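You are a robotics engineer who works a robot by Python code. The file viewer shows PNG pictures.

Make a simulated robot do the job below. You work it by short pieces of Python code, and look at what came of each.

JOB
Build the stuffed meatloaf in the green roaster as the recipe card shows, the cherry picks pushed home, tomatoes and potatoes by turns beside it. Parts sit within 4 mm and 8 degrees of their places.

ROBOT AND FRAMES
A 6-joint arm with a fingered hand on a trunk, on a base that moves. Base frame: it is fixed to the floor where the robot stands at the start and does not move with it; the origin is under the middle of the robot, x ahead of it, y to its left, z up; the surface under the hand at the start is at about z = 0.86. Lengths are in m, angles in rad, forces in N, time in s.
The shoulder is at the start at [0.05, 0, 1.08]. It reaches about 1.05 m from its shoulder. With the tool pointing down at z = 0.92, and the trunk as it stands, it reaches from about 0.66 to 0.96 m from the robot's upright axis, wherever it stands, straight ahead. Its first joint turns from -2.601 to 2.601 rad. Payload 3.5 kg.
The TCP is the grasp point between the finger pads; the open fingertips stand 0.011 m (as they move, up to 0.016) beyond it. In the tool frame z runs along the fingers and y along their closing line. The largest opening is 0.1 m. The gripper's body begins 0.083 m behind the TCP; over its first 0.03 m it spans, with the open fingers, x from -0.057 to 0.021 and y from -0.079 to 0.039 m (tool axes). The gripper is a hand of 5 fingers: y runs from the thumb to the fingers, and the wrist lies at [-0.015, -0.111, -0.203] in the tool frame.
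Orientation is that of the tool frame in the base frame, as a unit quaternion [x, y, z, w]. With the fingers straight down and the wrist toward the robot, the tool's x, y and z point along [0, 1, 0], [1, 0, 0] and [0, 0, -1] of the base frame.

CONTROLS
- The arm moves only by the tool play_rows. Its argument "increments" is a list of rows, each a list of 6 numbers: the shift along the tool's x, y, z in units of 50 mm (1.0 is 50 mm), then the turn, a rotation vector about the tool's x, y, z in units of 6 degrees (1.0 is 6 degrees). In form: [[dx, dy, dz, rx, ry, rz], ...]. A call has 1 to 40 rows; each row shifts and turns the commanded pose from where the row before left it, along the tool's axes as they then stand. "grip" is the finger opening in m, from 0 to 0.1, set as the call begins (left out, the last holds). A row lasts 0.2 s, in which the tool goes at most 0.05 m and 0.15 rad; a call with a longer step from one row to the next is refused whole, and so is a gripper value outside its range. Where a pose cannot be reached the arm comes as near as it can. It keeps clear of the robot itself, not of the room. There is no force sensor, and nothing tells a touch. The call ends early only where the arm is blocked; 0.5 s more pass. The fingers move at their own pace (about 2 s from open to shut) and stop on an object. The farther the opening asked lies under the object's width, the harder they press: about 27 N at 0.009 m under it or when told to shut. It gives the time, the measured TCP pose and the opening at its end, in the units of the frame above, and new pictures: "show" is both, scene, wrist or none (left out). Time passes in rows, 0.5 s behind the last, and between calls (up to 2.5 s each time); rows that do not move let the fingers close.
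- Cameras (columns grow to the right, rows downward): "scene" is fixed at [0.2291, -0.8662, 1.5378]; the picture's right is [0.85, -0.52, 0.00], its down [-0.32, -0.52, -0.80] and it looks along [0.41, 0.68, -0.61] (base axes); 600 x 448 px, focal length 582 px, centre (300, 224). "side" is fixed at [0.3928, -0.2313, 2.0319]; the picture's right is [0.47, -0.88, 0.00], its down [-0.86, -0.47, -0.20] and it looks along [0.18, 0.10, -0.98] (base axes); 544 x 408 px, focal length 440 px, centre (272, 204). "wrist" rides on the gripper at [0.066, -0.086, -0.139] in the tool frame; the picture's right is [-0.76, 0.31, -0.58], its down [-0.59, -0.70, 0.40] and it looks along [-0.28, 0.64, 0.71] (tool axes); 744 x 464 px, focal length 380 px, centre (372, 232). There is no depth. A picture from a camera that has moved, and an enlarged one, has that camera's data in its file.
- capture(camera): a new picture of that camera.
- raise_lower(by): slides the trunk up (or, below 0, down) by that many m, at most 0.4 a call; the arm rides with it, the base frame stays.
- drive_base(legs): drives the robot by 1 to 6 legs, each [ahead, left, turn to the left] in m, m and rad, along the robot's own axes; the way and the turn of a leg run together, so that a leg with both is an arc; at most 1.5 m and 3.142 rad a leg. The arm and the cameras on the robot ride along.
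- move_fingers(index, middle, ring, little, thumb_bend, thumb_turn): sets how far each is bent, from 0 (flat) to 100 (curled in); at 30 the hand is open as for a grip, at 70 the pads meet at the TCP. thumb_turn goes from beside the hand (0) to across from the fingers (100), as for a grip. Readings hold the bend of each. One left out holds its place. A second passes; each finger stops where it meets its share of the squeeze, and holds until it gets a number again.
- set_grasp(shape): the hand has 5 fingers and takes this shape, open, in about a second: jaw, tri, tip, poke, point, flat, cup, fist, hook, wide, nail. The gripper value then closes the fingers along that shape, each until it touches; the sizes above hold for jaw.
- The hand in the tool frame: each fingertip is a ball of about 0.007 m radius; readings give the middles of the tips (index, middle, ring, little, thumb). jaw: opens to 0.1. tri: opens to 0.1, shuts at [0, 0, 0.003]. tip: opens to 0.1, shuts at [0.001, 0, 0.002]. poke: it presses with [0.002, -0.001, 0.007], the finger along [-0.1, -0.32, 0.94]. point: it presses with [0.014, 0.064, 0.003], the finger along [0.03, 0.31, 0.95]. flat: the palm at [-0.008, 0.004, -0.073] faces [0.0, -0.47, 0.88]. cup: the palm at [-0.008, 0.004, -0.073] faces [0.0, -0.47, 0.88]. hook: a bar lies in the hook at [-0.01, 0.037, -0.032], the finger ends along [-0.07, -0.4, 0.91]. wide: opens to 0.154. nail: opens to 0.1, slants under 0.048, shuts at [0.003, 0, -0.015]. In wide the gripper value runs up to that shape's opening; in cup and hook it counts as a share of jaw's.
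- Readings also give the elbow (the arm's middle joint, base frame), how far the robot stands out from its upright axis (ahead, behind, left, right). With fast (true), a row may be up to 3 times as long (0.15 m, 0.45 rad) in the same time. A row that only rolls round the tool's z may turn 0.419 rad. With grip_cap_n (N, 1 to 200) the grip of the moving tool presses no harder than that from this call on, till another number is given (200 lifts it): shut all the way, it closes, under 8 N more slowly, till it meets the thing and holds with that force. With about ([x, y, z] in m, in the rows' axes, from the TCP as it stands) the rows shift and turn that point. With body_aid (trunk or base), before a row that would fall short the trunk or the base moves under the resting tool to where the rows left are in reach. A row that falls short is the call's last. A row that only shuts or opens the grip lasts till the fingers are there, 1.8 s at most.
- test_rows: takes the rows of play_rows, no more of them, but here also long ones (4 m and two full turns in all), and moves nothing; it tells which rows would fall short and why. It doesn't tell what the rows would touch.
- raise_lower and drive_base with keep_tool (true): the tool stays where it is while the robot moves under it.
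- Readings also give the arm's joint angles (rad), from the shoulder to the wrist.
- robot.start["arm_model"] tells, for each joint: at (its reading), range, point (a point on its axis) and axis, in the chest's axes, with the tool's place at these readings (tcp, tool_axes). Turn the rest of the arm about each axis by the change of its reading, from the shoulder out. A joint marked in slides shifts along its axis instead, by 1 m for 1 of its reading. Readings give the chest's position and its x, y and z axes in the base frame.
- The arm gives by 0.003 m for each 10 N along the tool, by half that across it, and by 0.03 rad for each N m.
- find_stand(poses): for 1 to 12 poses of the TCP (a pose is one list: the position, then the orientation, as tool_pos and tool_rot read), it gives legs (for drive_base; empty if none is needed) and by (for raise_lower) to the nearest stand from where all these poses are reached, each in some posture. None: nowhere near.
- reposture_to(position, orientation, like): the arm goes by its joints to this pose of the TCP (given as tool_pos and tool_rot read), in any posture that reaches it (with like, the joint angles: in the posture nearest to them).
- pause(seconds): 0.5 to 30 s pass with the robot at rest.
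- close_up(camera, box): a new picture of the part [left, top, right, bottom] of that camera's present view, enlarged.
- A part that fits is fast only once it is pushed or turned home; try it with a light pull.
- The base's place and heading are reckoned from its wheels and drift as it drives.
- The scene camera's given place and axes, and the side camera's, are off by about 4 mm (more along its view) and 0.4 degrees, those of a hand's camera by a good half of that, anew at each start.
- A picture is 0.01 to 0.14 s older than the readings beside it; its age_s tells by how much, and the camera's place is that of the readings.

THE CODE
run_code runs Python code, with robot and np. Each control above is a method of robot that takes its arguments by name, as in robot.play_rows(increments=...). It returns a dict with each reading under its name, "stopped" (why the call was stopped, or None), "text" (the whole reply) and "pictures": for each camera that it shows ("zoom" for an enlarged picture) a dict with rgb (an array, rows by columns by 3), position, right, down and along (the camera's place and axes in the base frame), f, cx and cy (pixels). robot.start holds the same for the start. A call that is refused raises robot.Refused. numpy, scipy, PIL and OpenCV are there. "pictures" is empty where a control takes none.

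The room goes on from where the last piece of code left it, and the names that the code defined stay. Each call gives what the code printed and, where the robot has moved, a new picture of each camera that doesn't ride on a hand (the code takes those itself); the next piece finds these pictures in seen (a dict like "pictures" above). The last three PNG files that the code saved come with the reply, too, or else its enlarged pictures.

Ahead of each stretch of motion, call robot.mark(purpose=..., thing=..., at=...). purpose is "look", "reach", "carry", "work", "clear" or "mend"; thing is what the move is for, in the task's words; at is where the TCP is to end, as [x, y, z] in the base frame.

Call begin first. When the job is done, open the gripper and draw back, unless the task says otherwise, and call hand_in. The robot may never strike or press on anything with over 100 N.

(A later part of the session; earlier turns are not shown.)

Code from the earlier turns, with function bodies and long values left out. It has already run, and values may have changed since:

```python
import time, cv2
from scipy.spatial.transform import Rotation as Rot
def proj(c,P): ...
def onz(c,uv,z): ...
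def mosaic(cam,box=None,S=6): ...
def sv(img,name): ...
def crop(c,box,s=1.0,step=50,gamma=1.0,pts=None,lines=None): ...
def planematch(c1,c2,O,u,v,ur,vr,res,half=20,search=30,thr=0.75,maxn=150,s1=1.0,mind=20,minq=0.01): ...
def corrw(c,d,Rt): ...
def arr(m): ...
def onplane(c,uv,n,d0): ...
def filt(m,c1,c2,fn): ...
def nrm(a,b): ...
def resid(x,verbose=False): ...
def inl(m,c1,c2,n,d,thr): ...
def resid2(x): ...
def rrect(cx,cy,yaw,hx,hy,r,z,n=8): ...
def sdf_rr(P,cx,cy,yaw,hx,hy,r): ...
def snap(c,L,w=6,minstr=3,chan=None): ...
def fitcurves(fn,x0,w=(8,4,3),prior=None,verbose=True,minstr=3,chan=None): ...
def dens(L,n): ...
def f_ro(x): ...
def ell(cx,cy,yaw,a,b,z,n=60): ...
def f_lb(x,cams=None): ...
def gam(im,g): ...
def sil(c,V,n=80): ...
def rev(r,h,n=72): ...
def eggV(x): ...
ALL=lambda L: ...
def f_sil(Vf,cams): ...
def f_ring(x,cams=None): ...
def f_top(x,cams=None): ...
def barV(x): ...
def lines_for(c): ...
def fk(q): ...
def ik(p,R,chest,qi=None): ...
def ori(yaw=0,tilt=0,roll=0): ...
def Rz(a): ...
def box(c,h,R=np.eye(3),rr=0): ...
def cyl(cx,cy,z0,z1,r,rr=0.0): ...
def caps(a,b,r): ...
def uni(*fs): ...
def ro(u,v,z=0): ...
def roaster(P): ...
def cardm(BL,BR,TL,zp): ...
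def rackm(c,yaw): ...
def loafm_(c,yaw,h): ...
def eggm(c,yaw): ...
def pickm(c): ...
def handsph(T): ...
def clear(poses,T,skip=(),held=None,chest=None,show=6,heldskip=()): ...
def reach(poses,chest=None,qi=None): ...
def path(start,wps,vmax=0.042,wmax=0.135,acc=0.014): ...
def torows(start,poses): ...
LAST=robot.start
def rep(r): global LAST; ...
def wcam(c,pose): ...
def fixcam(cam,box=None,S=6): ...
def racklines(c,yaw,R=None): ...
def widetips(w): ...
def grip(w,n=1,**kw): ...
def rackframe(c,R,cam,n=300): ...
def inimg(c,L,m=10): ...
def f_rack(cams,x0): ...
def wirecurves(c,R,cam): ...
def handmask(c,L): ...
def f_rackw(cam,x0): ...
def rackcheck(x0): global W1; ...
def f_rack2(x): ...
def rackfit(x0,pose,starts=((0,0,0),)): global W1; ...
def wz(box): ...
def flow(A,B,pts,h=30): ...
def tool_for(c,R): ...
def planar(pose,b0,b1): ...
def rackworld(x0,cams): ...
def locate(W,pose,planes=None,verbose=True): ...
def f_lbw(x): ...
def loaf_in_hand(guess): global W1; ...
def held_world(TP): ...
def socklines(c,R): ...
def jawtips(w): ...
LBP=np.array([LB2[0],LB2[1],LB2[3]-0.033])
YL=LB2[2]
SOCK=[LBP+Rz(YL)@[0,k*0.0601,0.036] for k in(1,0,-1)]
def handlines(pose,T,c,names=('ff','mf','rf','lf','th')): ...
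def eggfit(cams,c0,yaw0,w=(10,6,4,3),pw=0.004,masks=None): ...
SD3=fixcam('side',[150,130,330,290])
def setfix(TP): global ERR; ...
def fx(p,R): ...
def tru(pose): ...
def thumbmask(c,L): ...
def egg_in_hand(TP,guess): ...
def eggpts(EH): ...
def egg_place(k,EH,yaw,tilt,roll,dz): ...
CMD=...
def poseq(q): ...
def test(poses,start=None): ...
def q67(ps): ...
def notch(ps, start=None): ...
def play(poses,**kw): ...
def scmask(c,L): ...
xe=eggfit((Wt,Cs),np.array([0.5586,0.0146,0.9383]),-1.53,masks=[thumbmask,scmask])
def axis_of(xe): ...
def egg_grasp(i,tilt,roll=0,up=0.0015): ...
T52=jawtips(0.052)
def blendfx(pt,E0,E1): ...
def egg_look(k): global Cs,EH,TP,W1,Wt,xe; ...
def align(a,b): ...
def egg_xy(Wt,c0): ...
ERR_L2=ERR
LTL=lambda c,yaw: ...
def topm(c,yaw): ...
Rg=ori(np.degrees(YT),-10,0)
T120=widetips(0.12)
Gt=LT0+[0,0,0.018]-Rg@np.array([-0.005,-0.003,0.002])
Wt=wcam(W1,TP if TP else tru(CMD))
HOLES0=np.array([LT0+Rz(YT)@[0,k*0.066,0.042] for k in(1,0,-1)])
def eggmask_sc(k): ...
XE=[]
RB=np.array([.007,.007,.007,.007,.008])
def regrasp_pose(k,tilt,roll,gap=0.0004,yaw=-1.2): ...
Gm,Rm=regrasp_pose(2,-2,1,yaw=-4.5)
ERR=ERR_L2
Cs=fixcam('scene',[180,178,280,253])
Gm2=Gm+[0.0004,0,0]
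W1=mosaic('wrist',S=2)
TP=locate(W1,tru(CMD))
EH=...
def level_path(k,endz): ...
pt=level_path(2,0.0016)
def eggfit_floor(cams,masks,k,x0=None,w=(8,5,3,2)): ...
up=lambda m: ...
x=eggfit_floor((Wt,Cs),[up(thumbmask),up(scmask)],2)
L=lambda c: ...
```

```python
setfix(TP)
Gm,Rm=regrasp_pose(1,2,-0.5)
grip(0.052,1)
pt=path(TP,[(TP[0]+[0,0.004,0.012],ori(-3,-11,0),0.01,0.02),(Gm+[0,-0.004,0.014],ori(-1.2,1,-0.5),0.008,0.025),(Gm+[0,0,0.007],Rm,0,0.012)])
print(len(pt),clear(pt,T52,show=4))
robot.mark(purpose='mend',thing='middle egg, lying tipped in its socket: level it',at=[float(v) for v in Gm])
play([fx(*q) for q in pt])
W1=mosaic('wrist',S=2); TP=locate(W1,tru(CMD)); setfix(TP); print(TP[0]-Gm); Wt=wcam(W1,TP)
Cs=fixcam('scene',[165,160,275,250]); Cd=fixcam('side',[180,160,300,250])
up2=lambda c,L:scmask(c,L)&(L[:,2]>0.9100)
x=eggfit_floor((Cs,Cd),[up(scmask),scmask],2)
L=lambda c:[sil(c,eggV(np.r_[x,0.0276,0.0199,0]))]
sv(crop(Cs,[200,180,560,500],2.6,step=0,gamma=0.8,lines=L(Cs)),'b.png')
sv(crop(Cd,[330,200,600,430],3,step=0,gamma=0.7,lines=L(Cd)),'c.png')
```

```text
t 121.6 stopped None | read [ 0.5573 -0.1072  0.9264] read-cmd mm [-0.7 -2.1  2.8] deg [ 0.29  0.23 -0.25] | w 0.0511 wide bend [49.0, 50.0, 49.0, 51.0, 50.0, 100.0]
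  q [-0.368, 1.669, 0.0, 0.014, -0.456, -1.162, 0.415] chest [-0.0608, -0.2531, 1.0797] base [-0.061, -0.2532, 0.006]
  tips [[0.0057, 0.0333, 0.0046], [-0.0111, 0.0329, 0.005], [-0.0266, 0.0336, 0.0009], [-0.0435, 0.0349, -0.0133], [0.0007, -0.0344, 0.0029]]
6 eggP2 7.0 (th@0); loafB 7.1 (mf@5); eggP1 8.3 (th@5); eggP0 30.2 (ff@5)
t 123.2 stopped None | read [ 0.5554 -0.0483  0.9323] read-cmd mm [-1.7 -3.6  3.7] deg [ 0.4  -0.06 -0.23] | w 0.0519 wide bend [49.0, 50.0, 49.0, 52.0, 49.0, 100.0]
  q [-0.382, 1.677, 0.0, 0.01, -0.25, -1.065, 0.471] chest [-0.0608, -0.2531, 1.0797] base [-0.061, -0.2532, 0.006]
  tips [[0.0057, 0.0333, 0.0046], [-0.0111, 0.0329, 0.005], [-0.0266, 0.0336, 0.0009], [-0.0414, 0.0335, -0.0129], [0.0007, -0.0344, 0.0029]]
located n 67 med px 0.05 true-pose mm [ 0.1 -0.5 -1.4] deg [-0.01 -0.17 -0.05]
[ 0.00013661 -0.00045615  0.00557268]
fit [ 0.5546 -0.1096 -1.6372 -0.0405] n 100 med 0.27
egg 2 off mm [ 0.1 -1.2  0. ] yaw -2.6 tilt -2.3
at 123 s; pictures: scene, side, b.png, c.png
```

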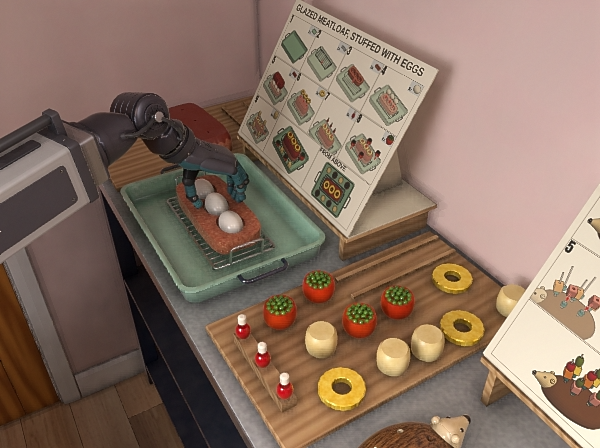

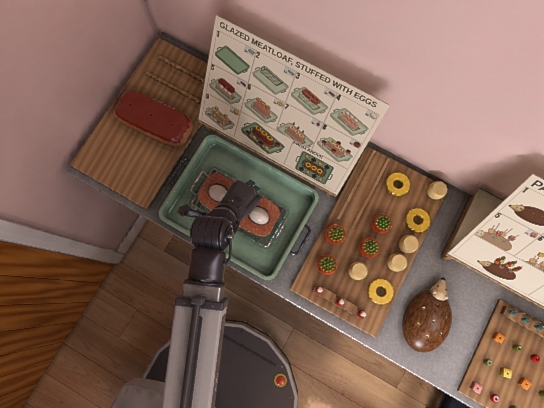

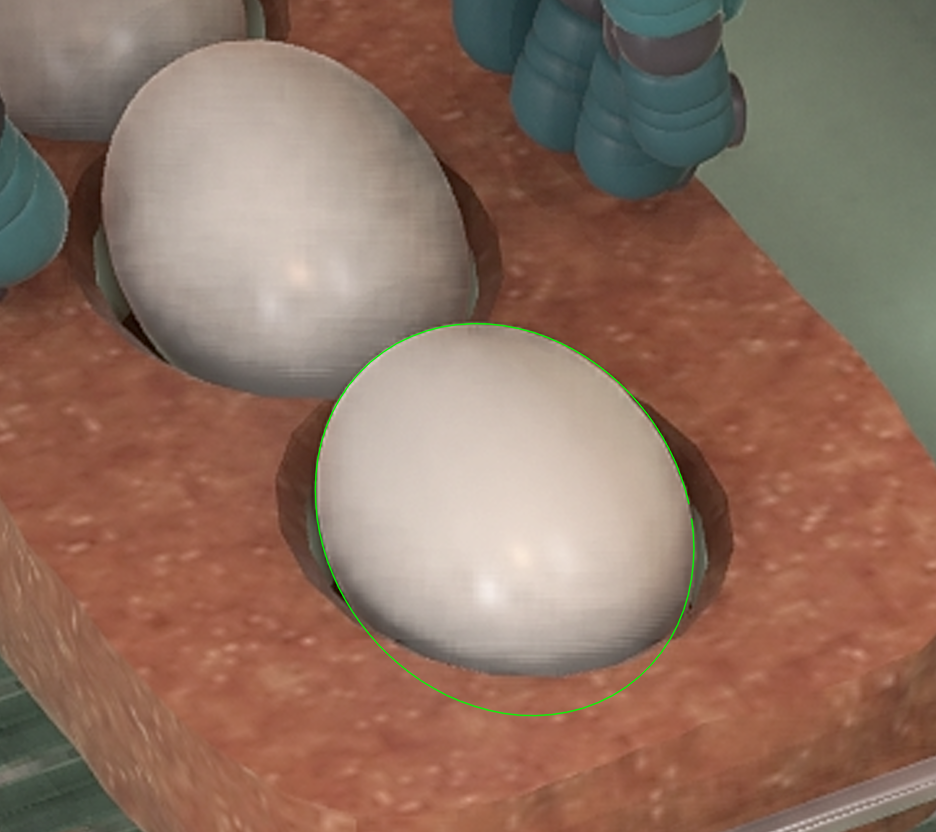

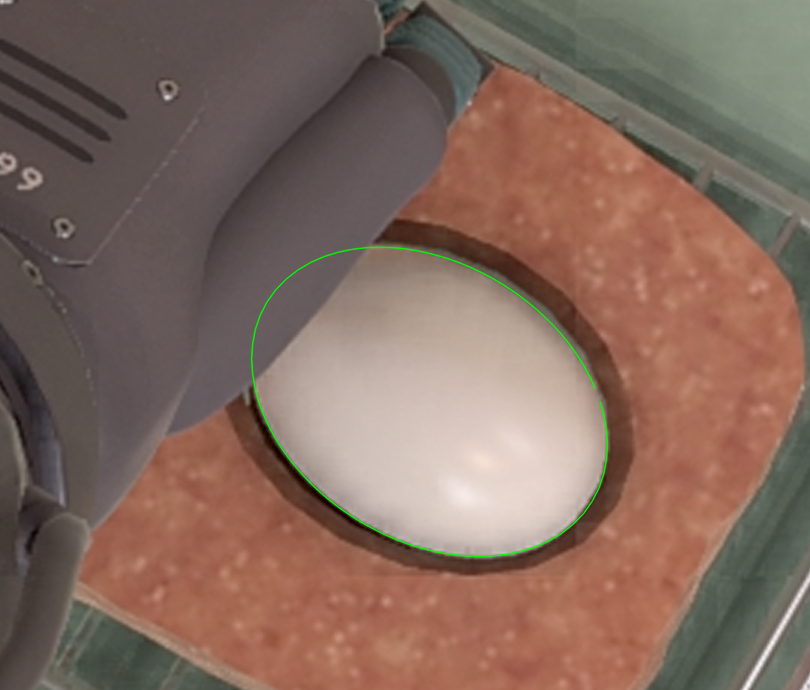

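```python
pt=path(TP,[(Gm,Rm,0,0.005)]); play([fx(*q) for q in pt])
W1=mosaic('wrist',S=2); TP=locate(W1,tru(CMD)); print(TP[0]-Gm)
print('tip gaps',(TP[0]+np.array(LAST['fingertips'])@TP[1].T)[:,2]-RB-0.9122)
if abs(TP[0][2]-Gm[2])<0.001:
    grip(0.028,1,grip_cap_n=6)
    EH=(TP[1].T@(XE[1][:3]-TP[0]),TP[1].T@axis_of(XE[1])); print(EH)
    egg_look(1)
```

```text
t 123.9 stopped None | read [ 0.5556 -0.0455  0.9254] read-cmd mm [-1.3 -1.3  2.4] deg [ 0.4  -0.23 -0.28] | w 0.0519 wide bend [49.0, 50.0, 49.0, 52.0, 49.0, 100.0]
  q [-0.384, 1.667, 0.0, 0.01, -0.253, -1.054, 0.476] chest [-0.0608, -0.2531, 1.0797] base [-0.061, -0.2532, 0.006]
  tips [[0.0057, 0.0333, 0.0046], [-0.0111, 0.0329, 0.005], [-0.0266, 0.0336, 0.0009], [-0.0414, 0.0335, -0.0129], [0.0007, -0.0344, 0.0029]]
located n 61 med px 0.06 true-pose mm [0.4 0.7 0.4] deg [ 0.01 -0.2  -0.05]
[0.00041958 0.00072048 0.00037395]
tip gaps [0.00157411 0.00058041 0.00414256 0.01741286 0.00127467]
t 125.2 stopped None | read [ 0.5556 -0.0455  0.9257] read-cmd mm [-1.3 -1.3  2.7] deg [ 0.4  -0.23 -0.28] | w 0.0307 wide bend [59.0, 59.0, 63.0, 62.0, 55.0, 100.0]
  q [-0.384, 1.667, 0.0, 0.012, -0.253, -1.054, 0.476] chest [-0.0608, -0.2531, 1.0797] base [-0.061, -0.2532, 0.006]
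  tips [[0.0065, 0.0197, 0.0046], [-0.0119, 0.0211, 0.0035], [-0.0274, 0.0161, 0.0004], [-0.0419, 0.0186, -0.0112], [-0.0003, -0.0256, 0.0014]]
(array([-0.00341994, -0.00103628,  0.01232678]), array([-0.99028469, -0.0233193 ,  0.13708568]))
located n 61 med px 0.05 true-pose mm [0.4 0.7 0.6] deg [ 0.01 -0.21 -0.03]
fit [ 0.5554 -0.0475  0.9126 -1.6737  0.008 ] n 76 med 0.23
EH (array([-0.00368959, -0.0024015 ,  0.01224125]), array([-0.99631318, -0.08108553, -0.02802168])) off [-0.0004  0.0009  0.0004] yaw err -4.7 tilt 0.5
at 125 s; pictures: scene, side, b.png, a.png
```

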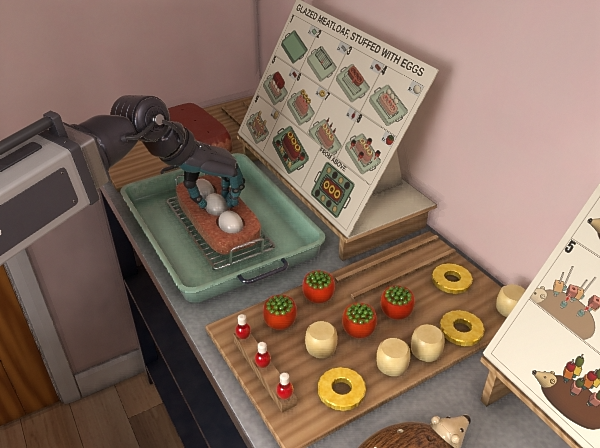

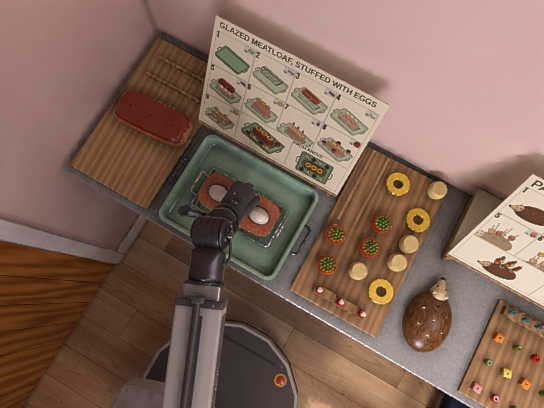

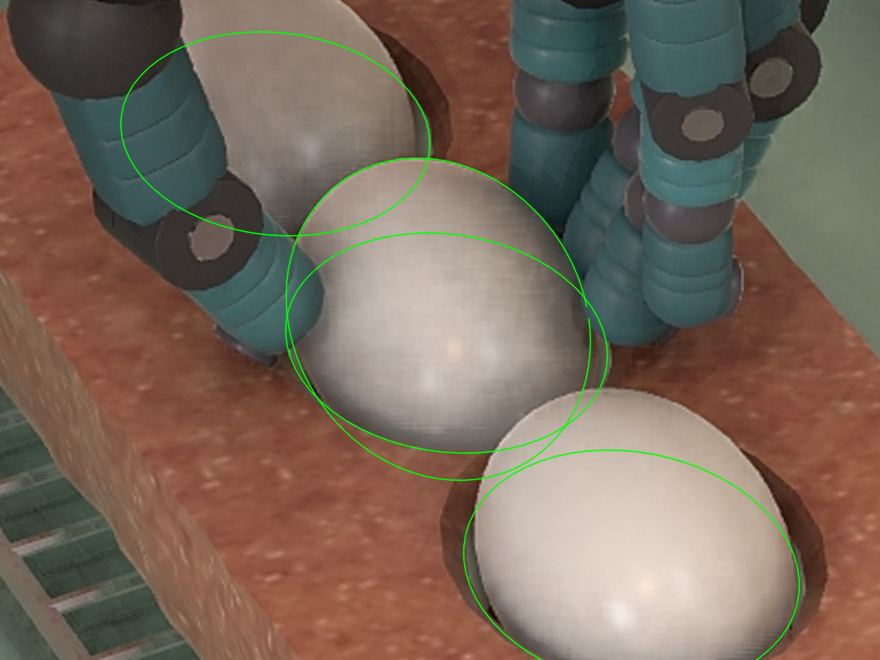

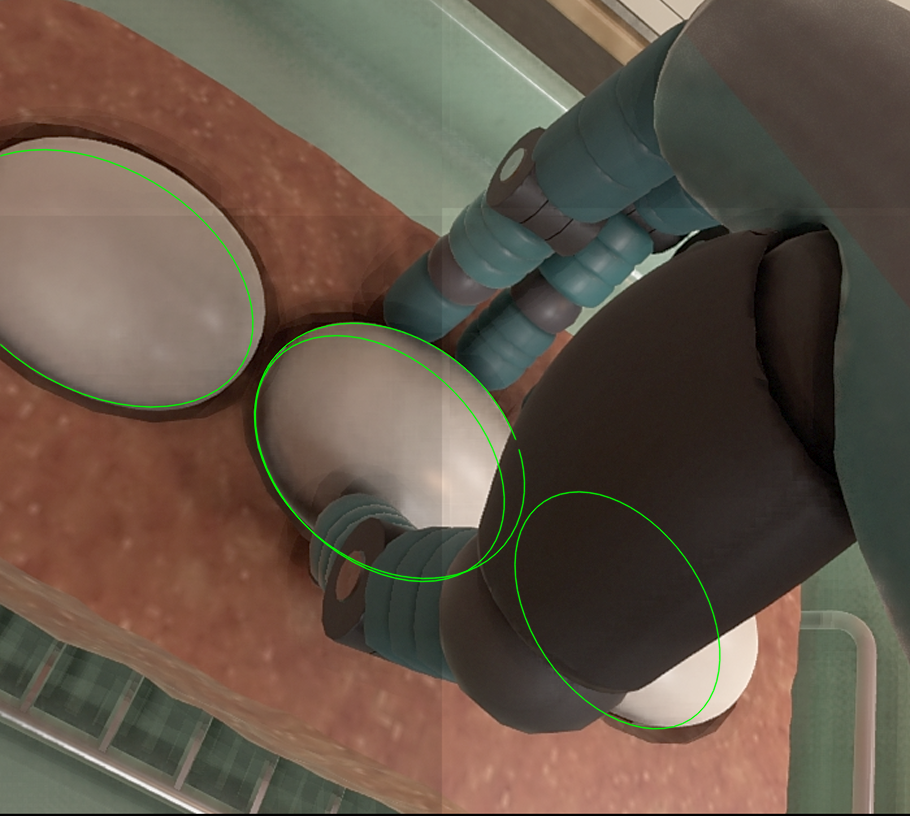

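```python
def ov(c,box,s,gamma,curves):
    im=crop(c,box,s,step=0,gamma=gamma); l,t=box[:2]
    for L,col in curves:
        q=((proj(c,L)-[l,t])*s-0.5); cv2.polylines(im,[np.round(q*16).astype('int32')],False,col,1,cv2.LINE_AA,4)
    return im
E=lambda c,x:sil(c,eggV(np.r_[x,0.0276,0.0199,0]))
xa=eggfit_floor((Wt,Cs),[thumbmask,up(scmask)],1,x0=np.r_[xe[:2],YL-np.pi/2-0.03,0.08])
sv(ov(Cs,[200,95,400,285],4.5,0.8,[(E(Cs,XE[1]),(255,0,0)),(E(Cs,xa),(0,255,0))]),'b.png')
sv(ov(Wt,[570,520,830,770],3.6,0.55,[(E(Wt,XE[1]),(255,0,0)),(E(Wt,xa),(0,255,0))]),'a.png')
```

```text
fit [ 0.5557 -0.0474 -1.6477  0.0507] n 64 med 0.2
egg 1 off mm [-0.2  0.9  0. ] yaw -3.2 tilt 2.9
at 125 s; pictures: b.png, a.png
```

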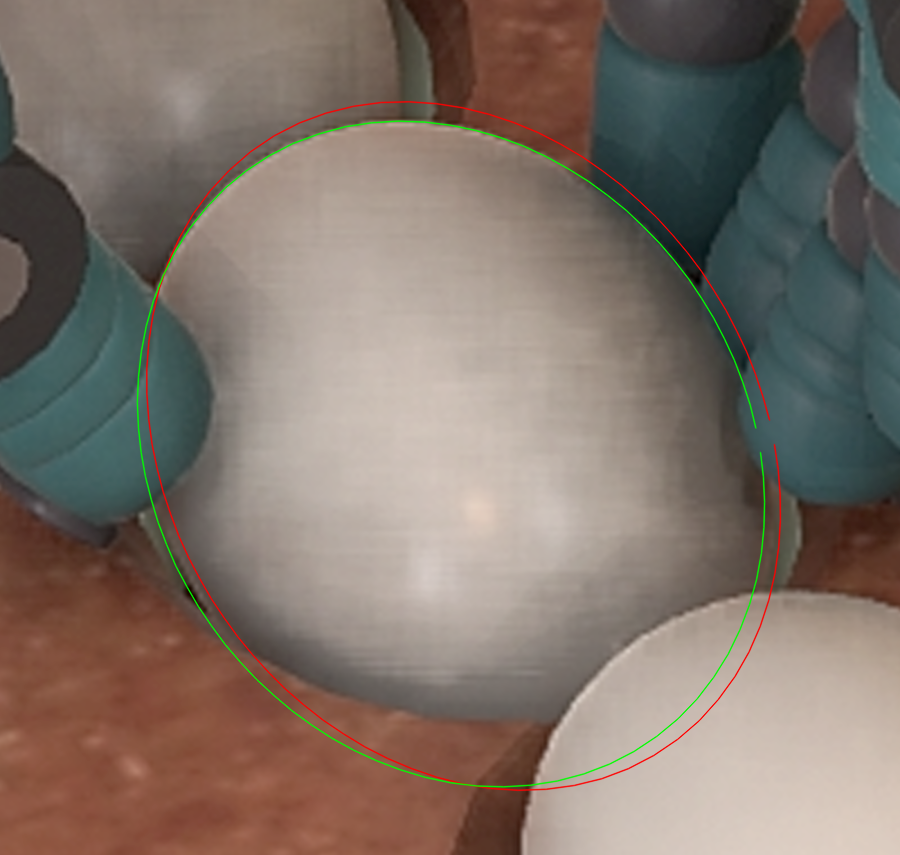

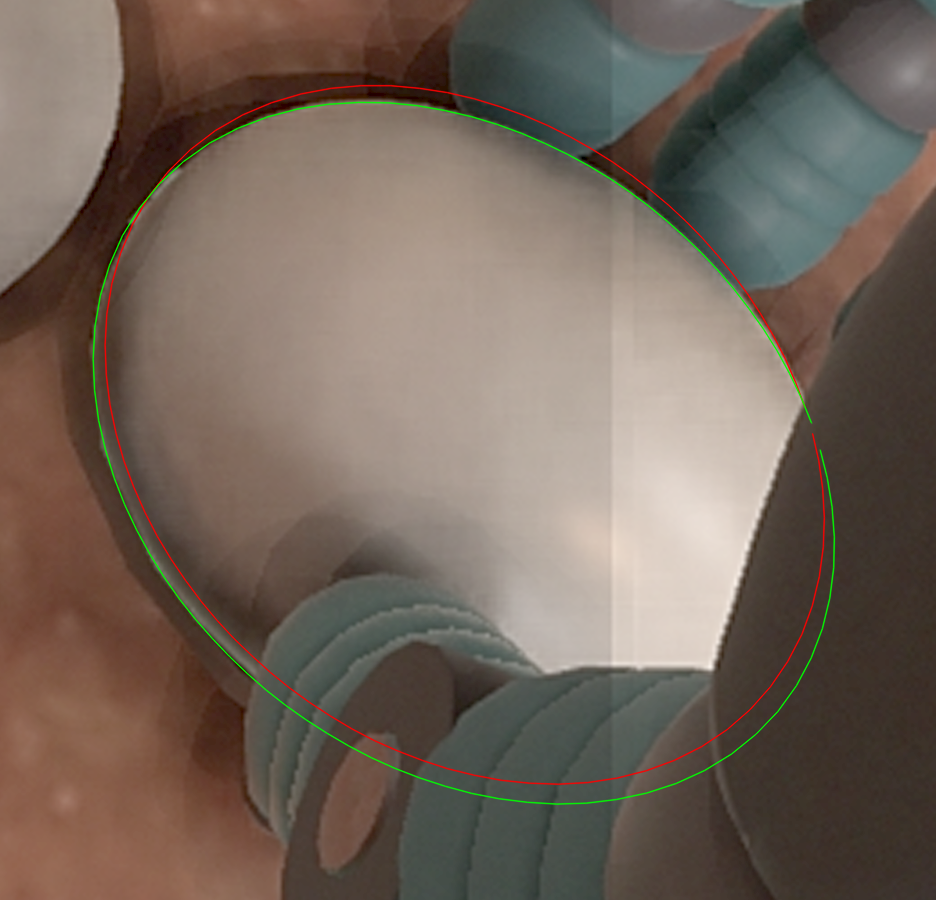

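```python
setfix(TP)
EH=(TP[1].T@(xa[:3]-TP[0]),TP[1].T@axis_of(xa))
Rn=align(TP[1]@EH[1],Rz(YL-0.015)@[0,-1,0])@TP[1]; rv=Rot.from_matrix(Rn@TP[1].T).as_rotvec(); c0=xa[:3]
pt=[]
for s,h,m in((0.3,0.0012,0.5),(0.8,0.0018,1),(1,0.001,1)):
    R=Rot.from_rotvec(rv*s).as_matrix()@TP[1]; c=np.r_[c0[:2]*(1-m)+SOCK[1][:2]*m,c0[2]+h]; pt.append((c-R@EH[0],R))
play([fx(*q) for q in pt]); grip(0.052,1)
W1=mosaic('wrist',S=2); TP=locate(W1,tru(CMD)); Wt=wcam(W1,TP); Cs=fixcam('scene',[166,170,266,245])
xa=eggfit_floor((Wt,Cs),[thumbmask,lambda c,L:up(scmask)(c,L)],1,x0=np.r_[SOCK[1][:2],YL-np.pi/2-0.03,0.0])
sv(ov(Cs,[200,95,400,285],4.5,0.8,[(E(Cs,XE[1]),(255,0,0)),(E(Cs,xa),(0,255,0))]),'b.png')
sv(ov(Wt,[570,520,830,770],3.6,0.55,[(E(Wt,XE[1]),(255,0,0)),(E(Wt,xa),(0,255,0))]),'a.png')
```

```text
t 126.3 stopped None | read [ 0.555  -0.0483  0.9268] read-cmd mm [-2.  -3.9  3. ] deg [ 0.45 -0.09 -0.05] | w 0.0298 wide bend [61.0, 60.0, 65.0, 65.0, 55.0, 100.0]
  q [-0.389, 1.67, 0.0, 0.014, -0.265, -1.066, 0.424] chest [-0.0609, -0.2531, 1.0797] base [-0.061, -0.2532, 0.006]
  tips [[0.0063, 0.0193, 0.0039], [-0.0112, 0.0186, 0.0042], [-0.027, 0.0139, -0.0002], [-0.0427, 0.0151, -0.0107], [-0.0003, -0.0256, 0.0014]]
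t 127.7 stopped None | read [ 0.5548 -0.046   0.9255] read-cmd mm [-2.2 -1.6  1.7] deg [ 0.53 -0.01 -0.05] | w 0.0523 wide bend [49.0, 49.0, 50.0, 50.0, 49.0, 100.0]
  q [-0.391, 1.669, 0.0, 0.014, -0.265, -1.066, 0.426] chest [-0.0608, -0.2531, 1.0797] base [-0.061, -0.2532, 0.006]
  tips [[0.0057, 0.0328, 0.0033], [-0.0109, 0.0337, 0.0039], [-0.0271, 0.0328, 0.0009], [-0.0422, 0.0333, -0.0127], [-0.0001, -0.0345, 0.0038]]
located n 64 med px 0.06 true-pose mm [-0.5 -0.2 -0.9] deg [0.19 0.15 0.12]
fit [ 0.5544 -0.0493 -1.6298 -0.0437] n 79 med 0.27
egg 1 off mm [-1.4 -0.9  0. ] yaw -2.2 tilt -2.5
at 128 s; pictures: scene, side, b.png, a.png
```

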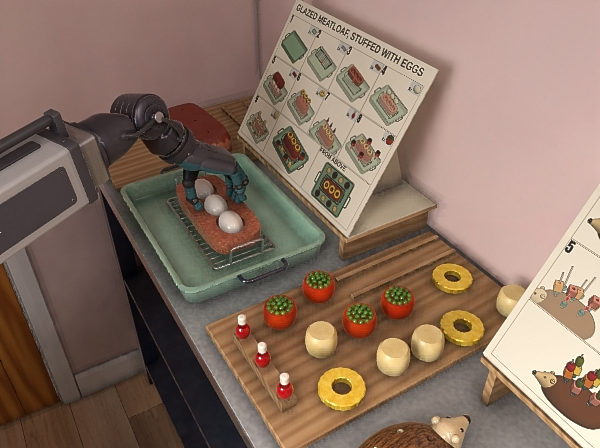

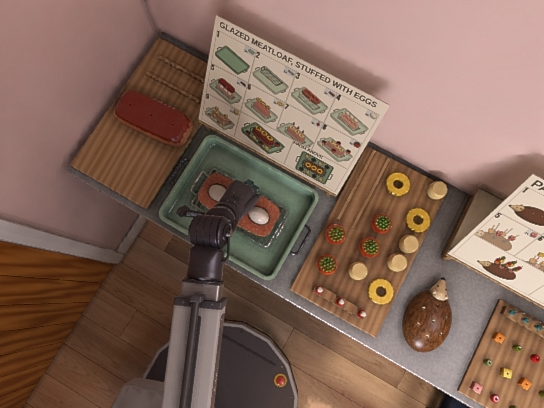

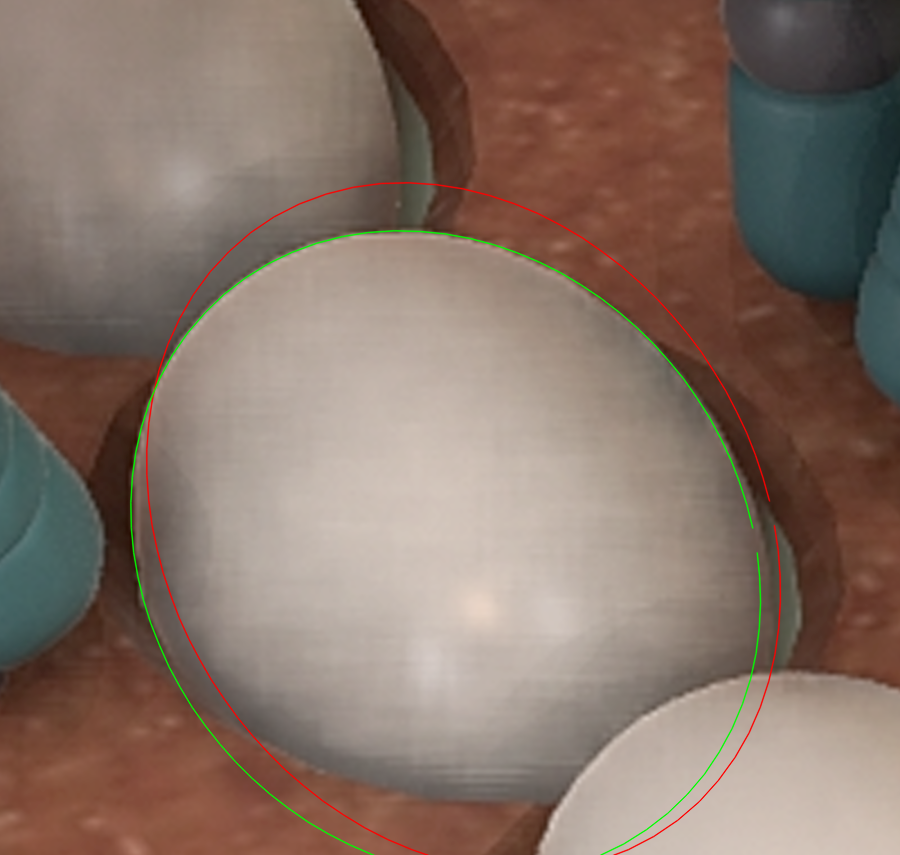

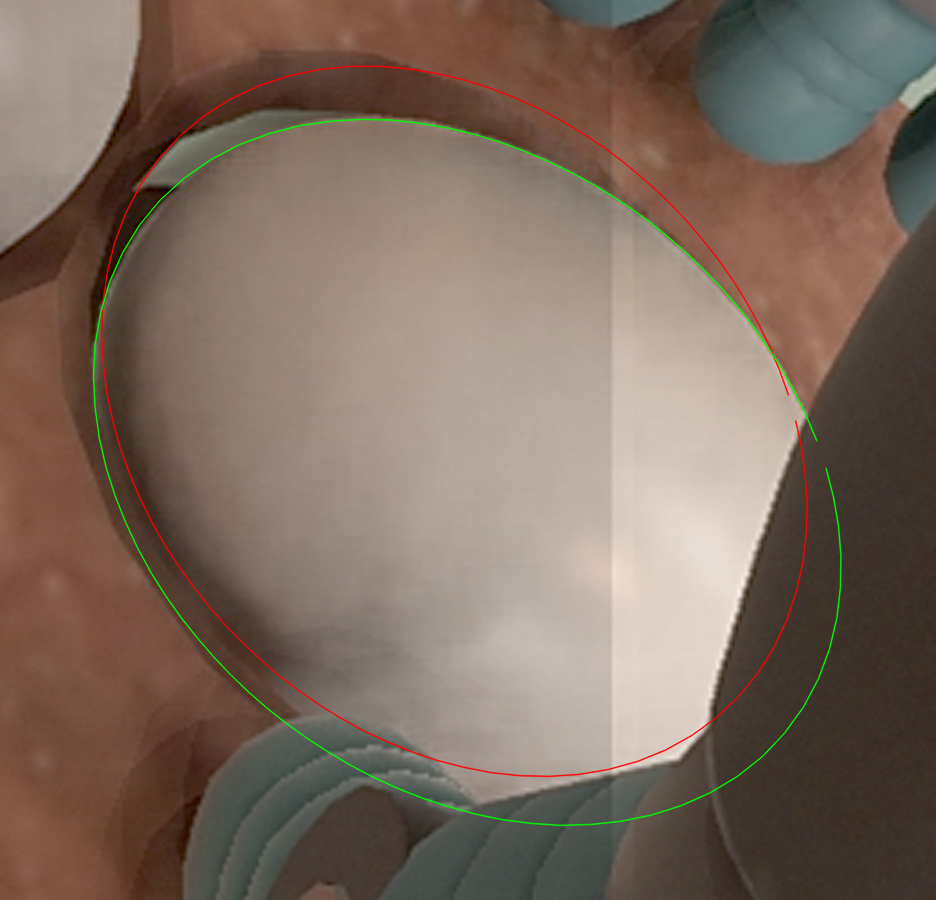

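```python
setfix(TP)
wps=[(TP[0]+[0.004,0.006,0.05],ori(0,-3,0),0.035),(Gt+[-0.025,-0.03,0.095],Rg,0.06),(Gt+[0,0,0.036],Rg,0)]
pt=path(TP,wps); ps=blendfx(pt,ERR,ERR_L2); print(clear(pt[2:],T120,show=4))
robot.mark(purpose='reach',thing='loaf top',at=[float(v) for v in Gt])
play(ps,grip=0.12,grip_cap_n=200); ERR=ERR_L2
Cs=fixcam('scene',[150,150,290,270]); Cd=fixcam('side',[180,160,300,250])
XE=[]
for k in range(3):
    x=eggfit((Cs,Cd),SOCK[k],YL-np.pi/2,w=(6,4,3,2),masks=[eggmask_sc(k),None]); XE.append(x)
    print(k,(Rz(-YL)@(x[:3]-SOCK[k])*1000).round(1),np.degrees(x[3]+np.pi/2-YL).round(1),np.degrees(x[4]).round(1))
sv(crop(Cs,[120,90,720,680],1.6,step=0,gamma=0.85,lines=[E(Cs,x) for x in XE]),'b.png')
# has the loaf bottom moved? compare its top face with the picture taken after it was set down
m=planematch(SD3,Cd,np.array([0,0,0.9122]),np.array([0,-1.,0]),np.array([1.,0,0]),(-0.06,0.16),(0.51,0.60),0.0005,half=12,search=8,thr=0.7,maxn=100,mind=10)
dd=np.array([onz(Cd,x[1],0.9122)-x[3] for x in m]); print(len(m),np.median(dd,axis=0)*1000)
W1=mosaic('wrist',S=2); Wt=wcam(W1,tru(CMD))
sv(crop(Wt,[0,200,1000,928],1.0,step=0,gamma=0.7,pts=HOLES0),'a.png')
```

```text
loafT 20.9 (th@10); wallL 44.4 (cam@10); card 45.2 (mf@5); boardL 48.9 (th@10)
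t 130.7 stopped None | read [0.6606 0.2847 0.9267] read-cmd mm [-0.5 -3.   2.7] deg [ 0.17  0.19 -0.18] | w 0.1208 wide bend [25.0, 25.0, 23.0, 18.0, 0.0, 100.0]
  q [-0.77, 1.635, 0.0, 0.305, -0.552, -1.257, 0.738] chest [-0.0593, -0.2519, 1.0812] base [-0.061, -0.2532, 0.006]
  tips [[0.0069, 0.0644, -0.0063], [-0.011, 0.0667, -0.0021], [-0.0276, 0.0678, -0.0055], [-0.0431, 0.0625, -0.0268], [0.0003, -0.0683, -0.0032]]
fit [ 0.5557  0.0111  0.9123 -1.618   0.002 ] n 124 med 0.25
0 [-1.4 -0.6  0.1] -1.5 0.1
fit [ 0.5548 -0.049   0.9115 -1.5923  0.0049] n 125 med 0.24
1 [-1.  -0.6 -0.6] -0.0 0.3
fit [ 0.5548 -0.1094  0.9114 -1.6417  0.0269] n 119 med 0.23
2 [ 0.2 -0.9 -0.8] -2.9 1.5
63 [ 0.38051633 -0.11633715 -0.        ]
at 131 s; pictures: scene, side, b.png, a.png
```

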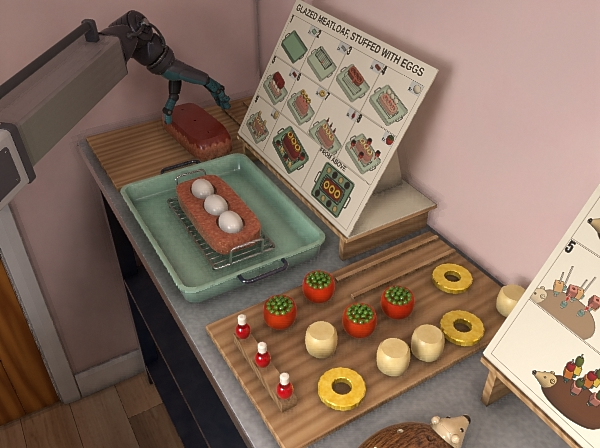

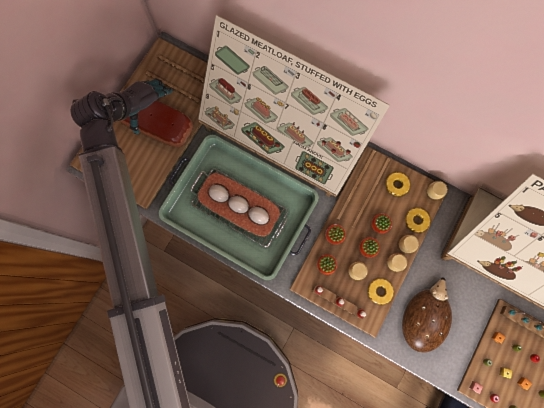

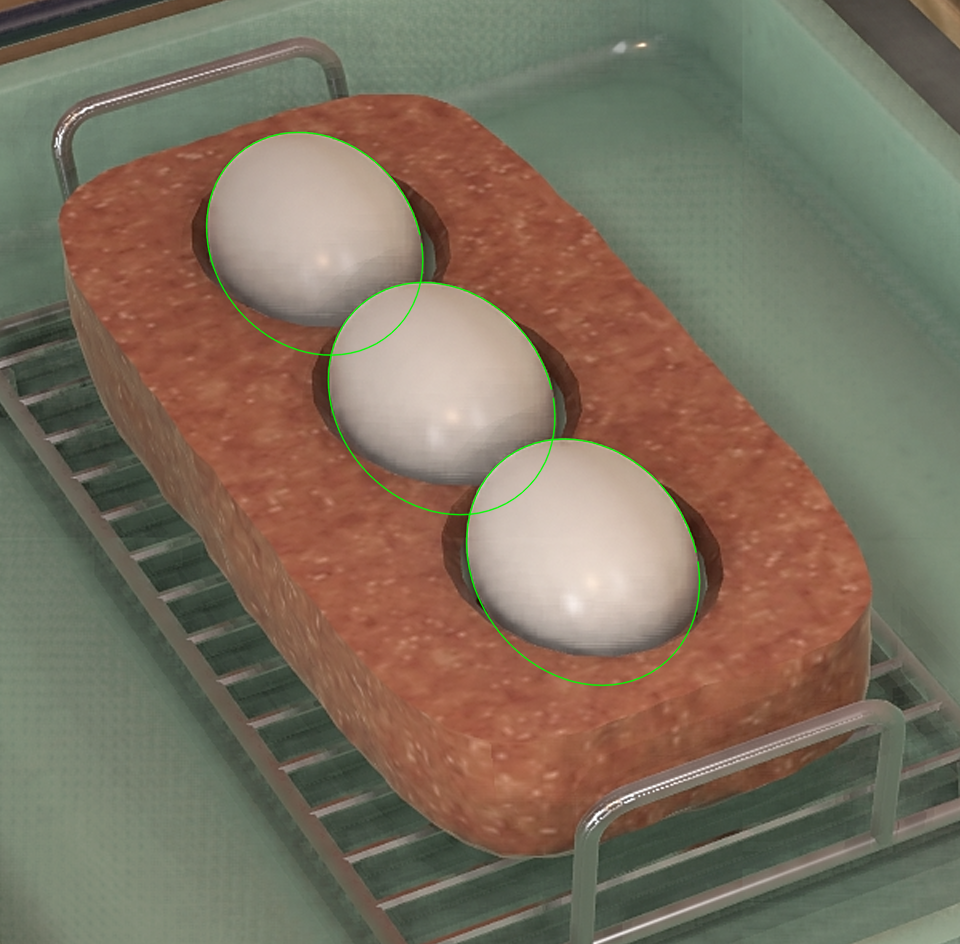

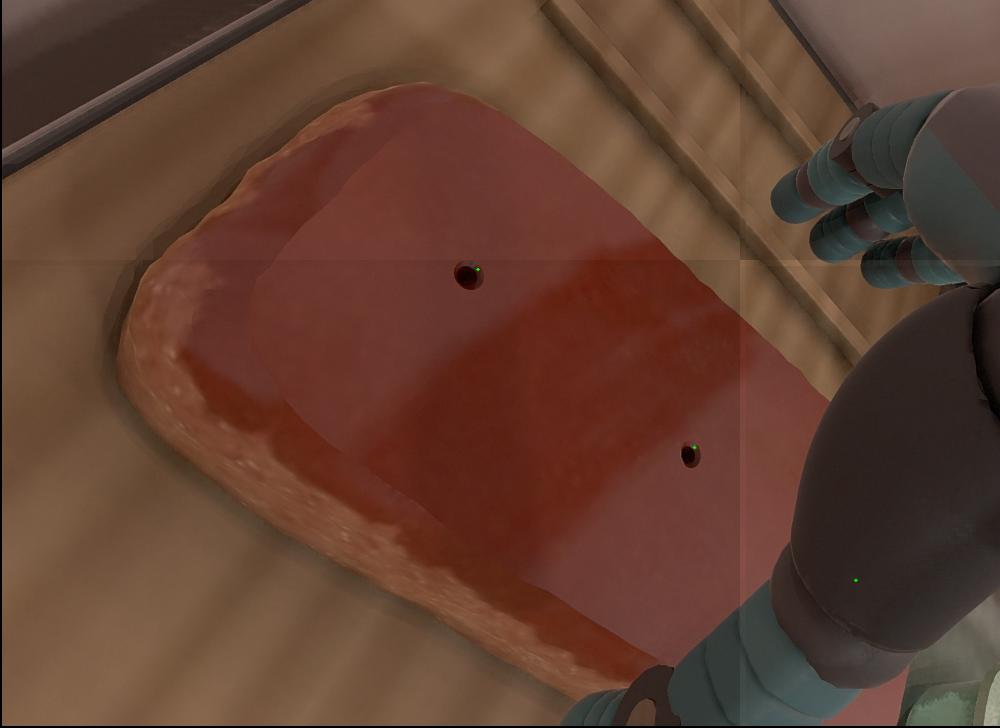

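```python
LBP=LBP+[0.0004,-0.0001,0]
def holecurves(H): return [ell(h[0],h[1],0,0.003,0.003,h[2]) for h in H]
def fit_shift(c,H,x0=np.zeros(3),pw=(0.004,0.004,0.002),w=(8,5,3,2)):
    f=lambda x:[(c,L+x,ALL(L)) for L in holecurves(H)]
    return fitcurves(f,x0,w=w,prior=lambda x:(x-x0)/np.array(pw),minstr=1.5)
d0=onz(Wt,np.array([469,475.]),HOLES0[0,2])-HOLES0[0]; print(d0)
d=fit_shift(Wt,HOLES0[:2],d0,w=(4,3,2)); print(d)
sv(crop(Wt,[420,430,740,700],3,step=0,gamma=0.6,lines=holecurves(HOLES0[:2]+d)),'a.png')
TP=(tru(CMD)[0]-d,tru(CMD)[1])
if np.abs(d).max()<0.004:
    setfix(TP)
    pt=path(TP,[(Gt+[0,0,0.018],Rg,0.008,0.018),(Gt,Rg,0,0.012)]); play([fx(*q) for q in pt])
    W1=mosaic('wrist',S=2); Wt=wcam(W1,tru(CMD))
    sv(crop(Wt,[0,200,1100,928],1.0,step=0,gamma=0.7,pts=np.r_[HOLES0,Gt+np.array(LAST['fingertips'])@Rg.T]),'b.png')
```

```text
[-0.00232272  0.0006521   0.        ]
fit [-0.003   0.0009  0.0014] n 117 med 0.46
[-0.00299729  0.00091955  0.001362  ]
t 131.9 stopped None | read [0.6591 0.2859 0.8939] read-cmd mm [ 1.  -2.8  4.6] deg [ 0.34  0.04 -0.09] | w 0.1208 wide bend [25.0, 25.0, 23.0, 18.0, 0.0, 100.0]
  q [-0.775, 1.592, 0.0, 0.304, -0.56, -1.22, 0.768] chest [-0.0594, -0.2519, 1.0812] base [-0.061, -0.2532, 0.006]
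  tips [[0.0069, 0.0644, -0.0063], [-0.011, 0.0667, -0.0021], [-0.0276, 0.0678, -0.0055], [-0.0431, 0.0625, -0.0268], [0.0003, -0.0683, -0.0032]]
at 132 s; pictures: scene, side, a.png, b.png
```

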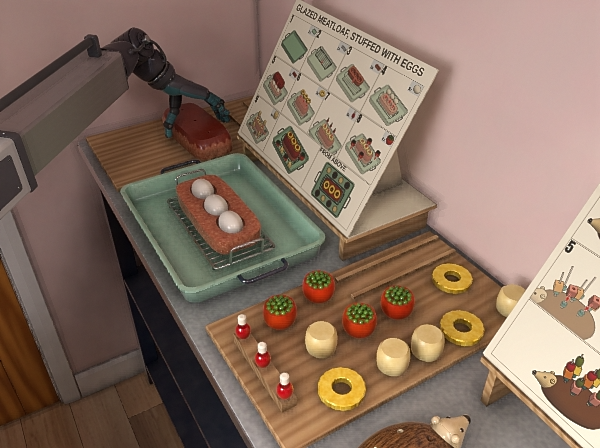

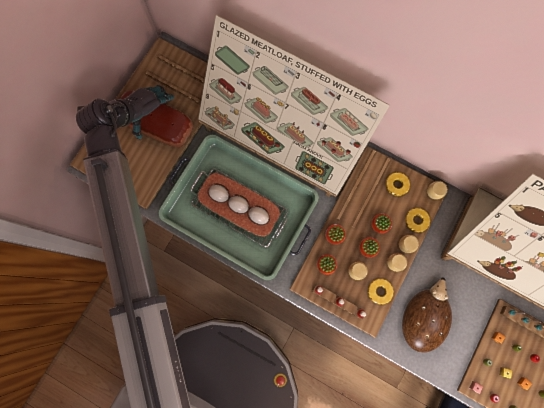

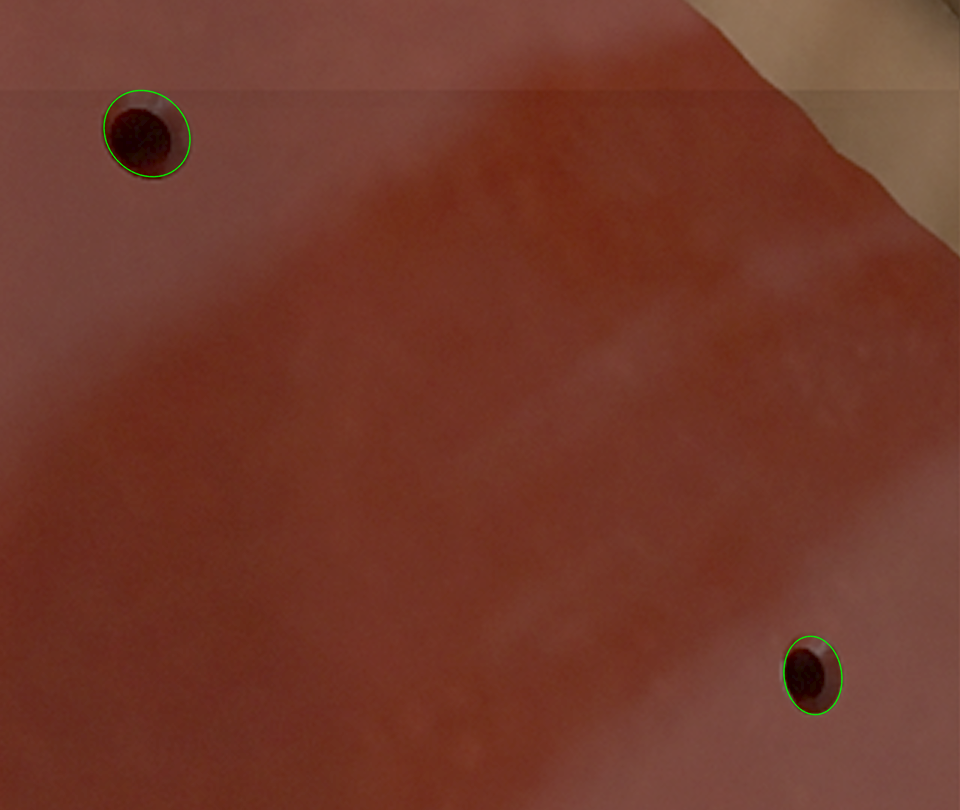

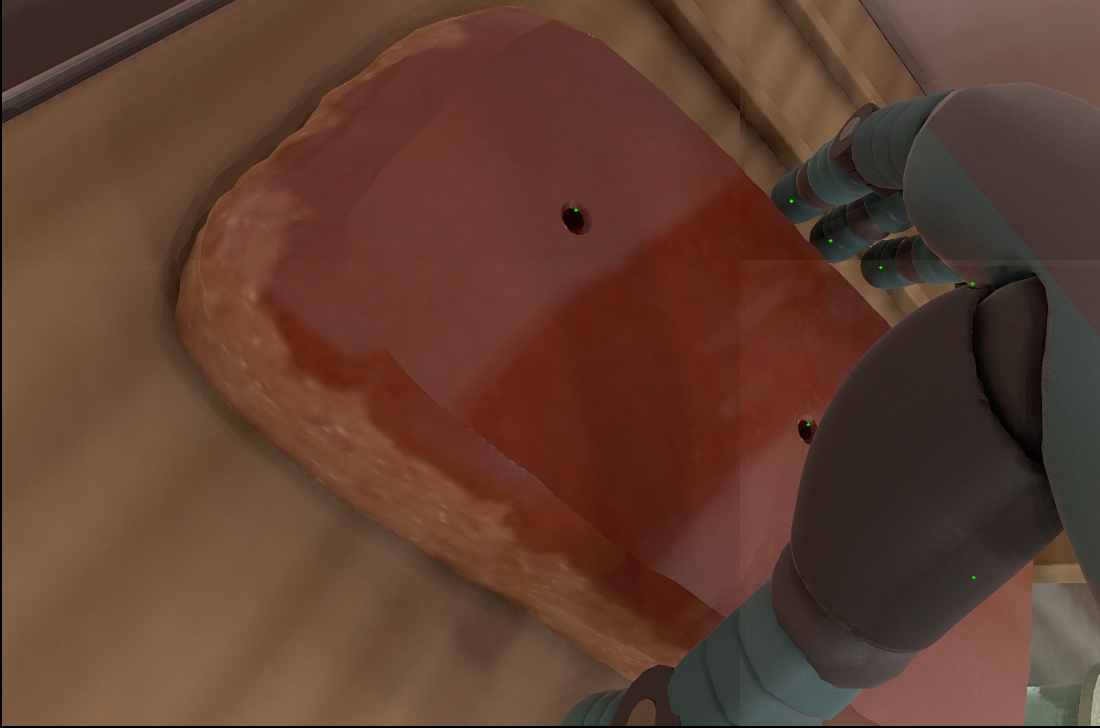

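```python
d=fit_shift(Wt,HOLES0[:2],onz(Wt,np.array([576,418.]),HOLES0[0,2])-HOLES0[0],w=(4,3,2)); print(d)
TP=(tru(CMD)[0]-d,tru(CMD)[1]); setfix(TP)
grip(0.084,1,grip_cap_n=200)
W1=mosaic('wrist',S=2); Wt=wcam(W1,TP)
sv(crop(Wt,[0,200,1100,928],1.0,step=0,gamma=0.7,pts=np.r_[HOLES0,TP[0]+np.array(LAST['fingertips'])@TP[1].T]),'b.png')
Cs=fixcam('scene',[140,80,260,170]); sv(crop(Cs,[0,0,720,540],1.4,step=0,gamma=0.75,pts=HOLES0),'c.png')
```

```text
fit [-0.0003 -0.0011 -0.0009] n 115 med 0.45
[-0.00026504 -0.001081   -0.00092035]
t 133.6 stopped None | read [0.6593 0.2859 0.8943] read-cmd mm [ 1.2 -2.8  5. ] deg [ 0.49  0.36 -0.12] | w 0.0927 wide bend [34.0, 37.0, 37.0, 41.0, 31.0, 98.0]
  q [-0.773, 1.593, 0.0, 0.304, -0.555, -1.222, 0.764] chest [-0.0593, -0.2521, 1.0812] base [-0.061, -0.2532, 0.006]
  tips [[0.0062, 0.052, 0.0003], [-0.0115, 0.0489, 0.0033], [-0.0278, 0.0477, -0.0001], [-0.0424, 0.0447, -0.0172], [-0.0004, -0.0562, 0.0033]]
at 134 s; pictures: scene, side, b.png, c.png
```

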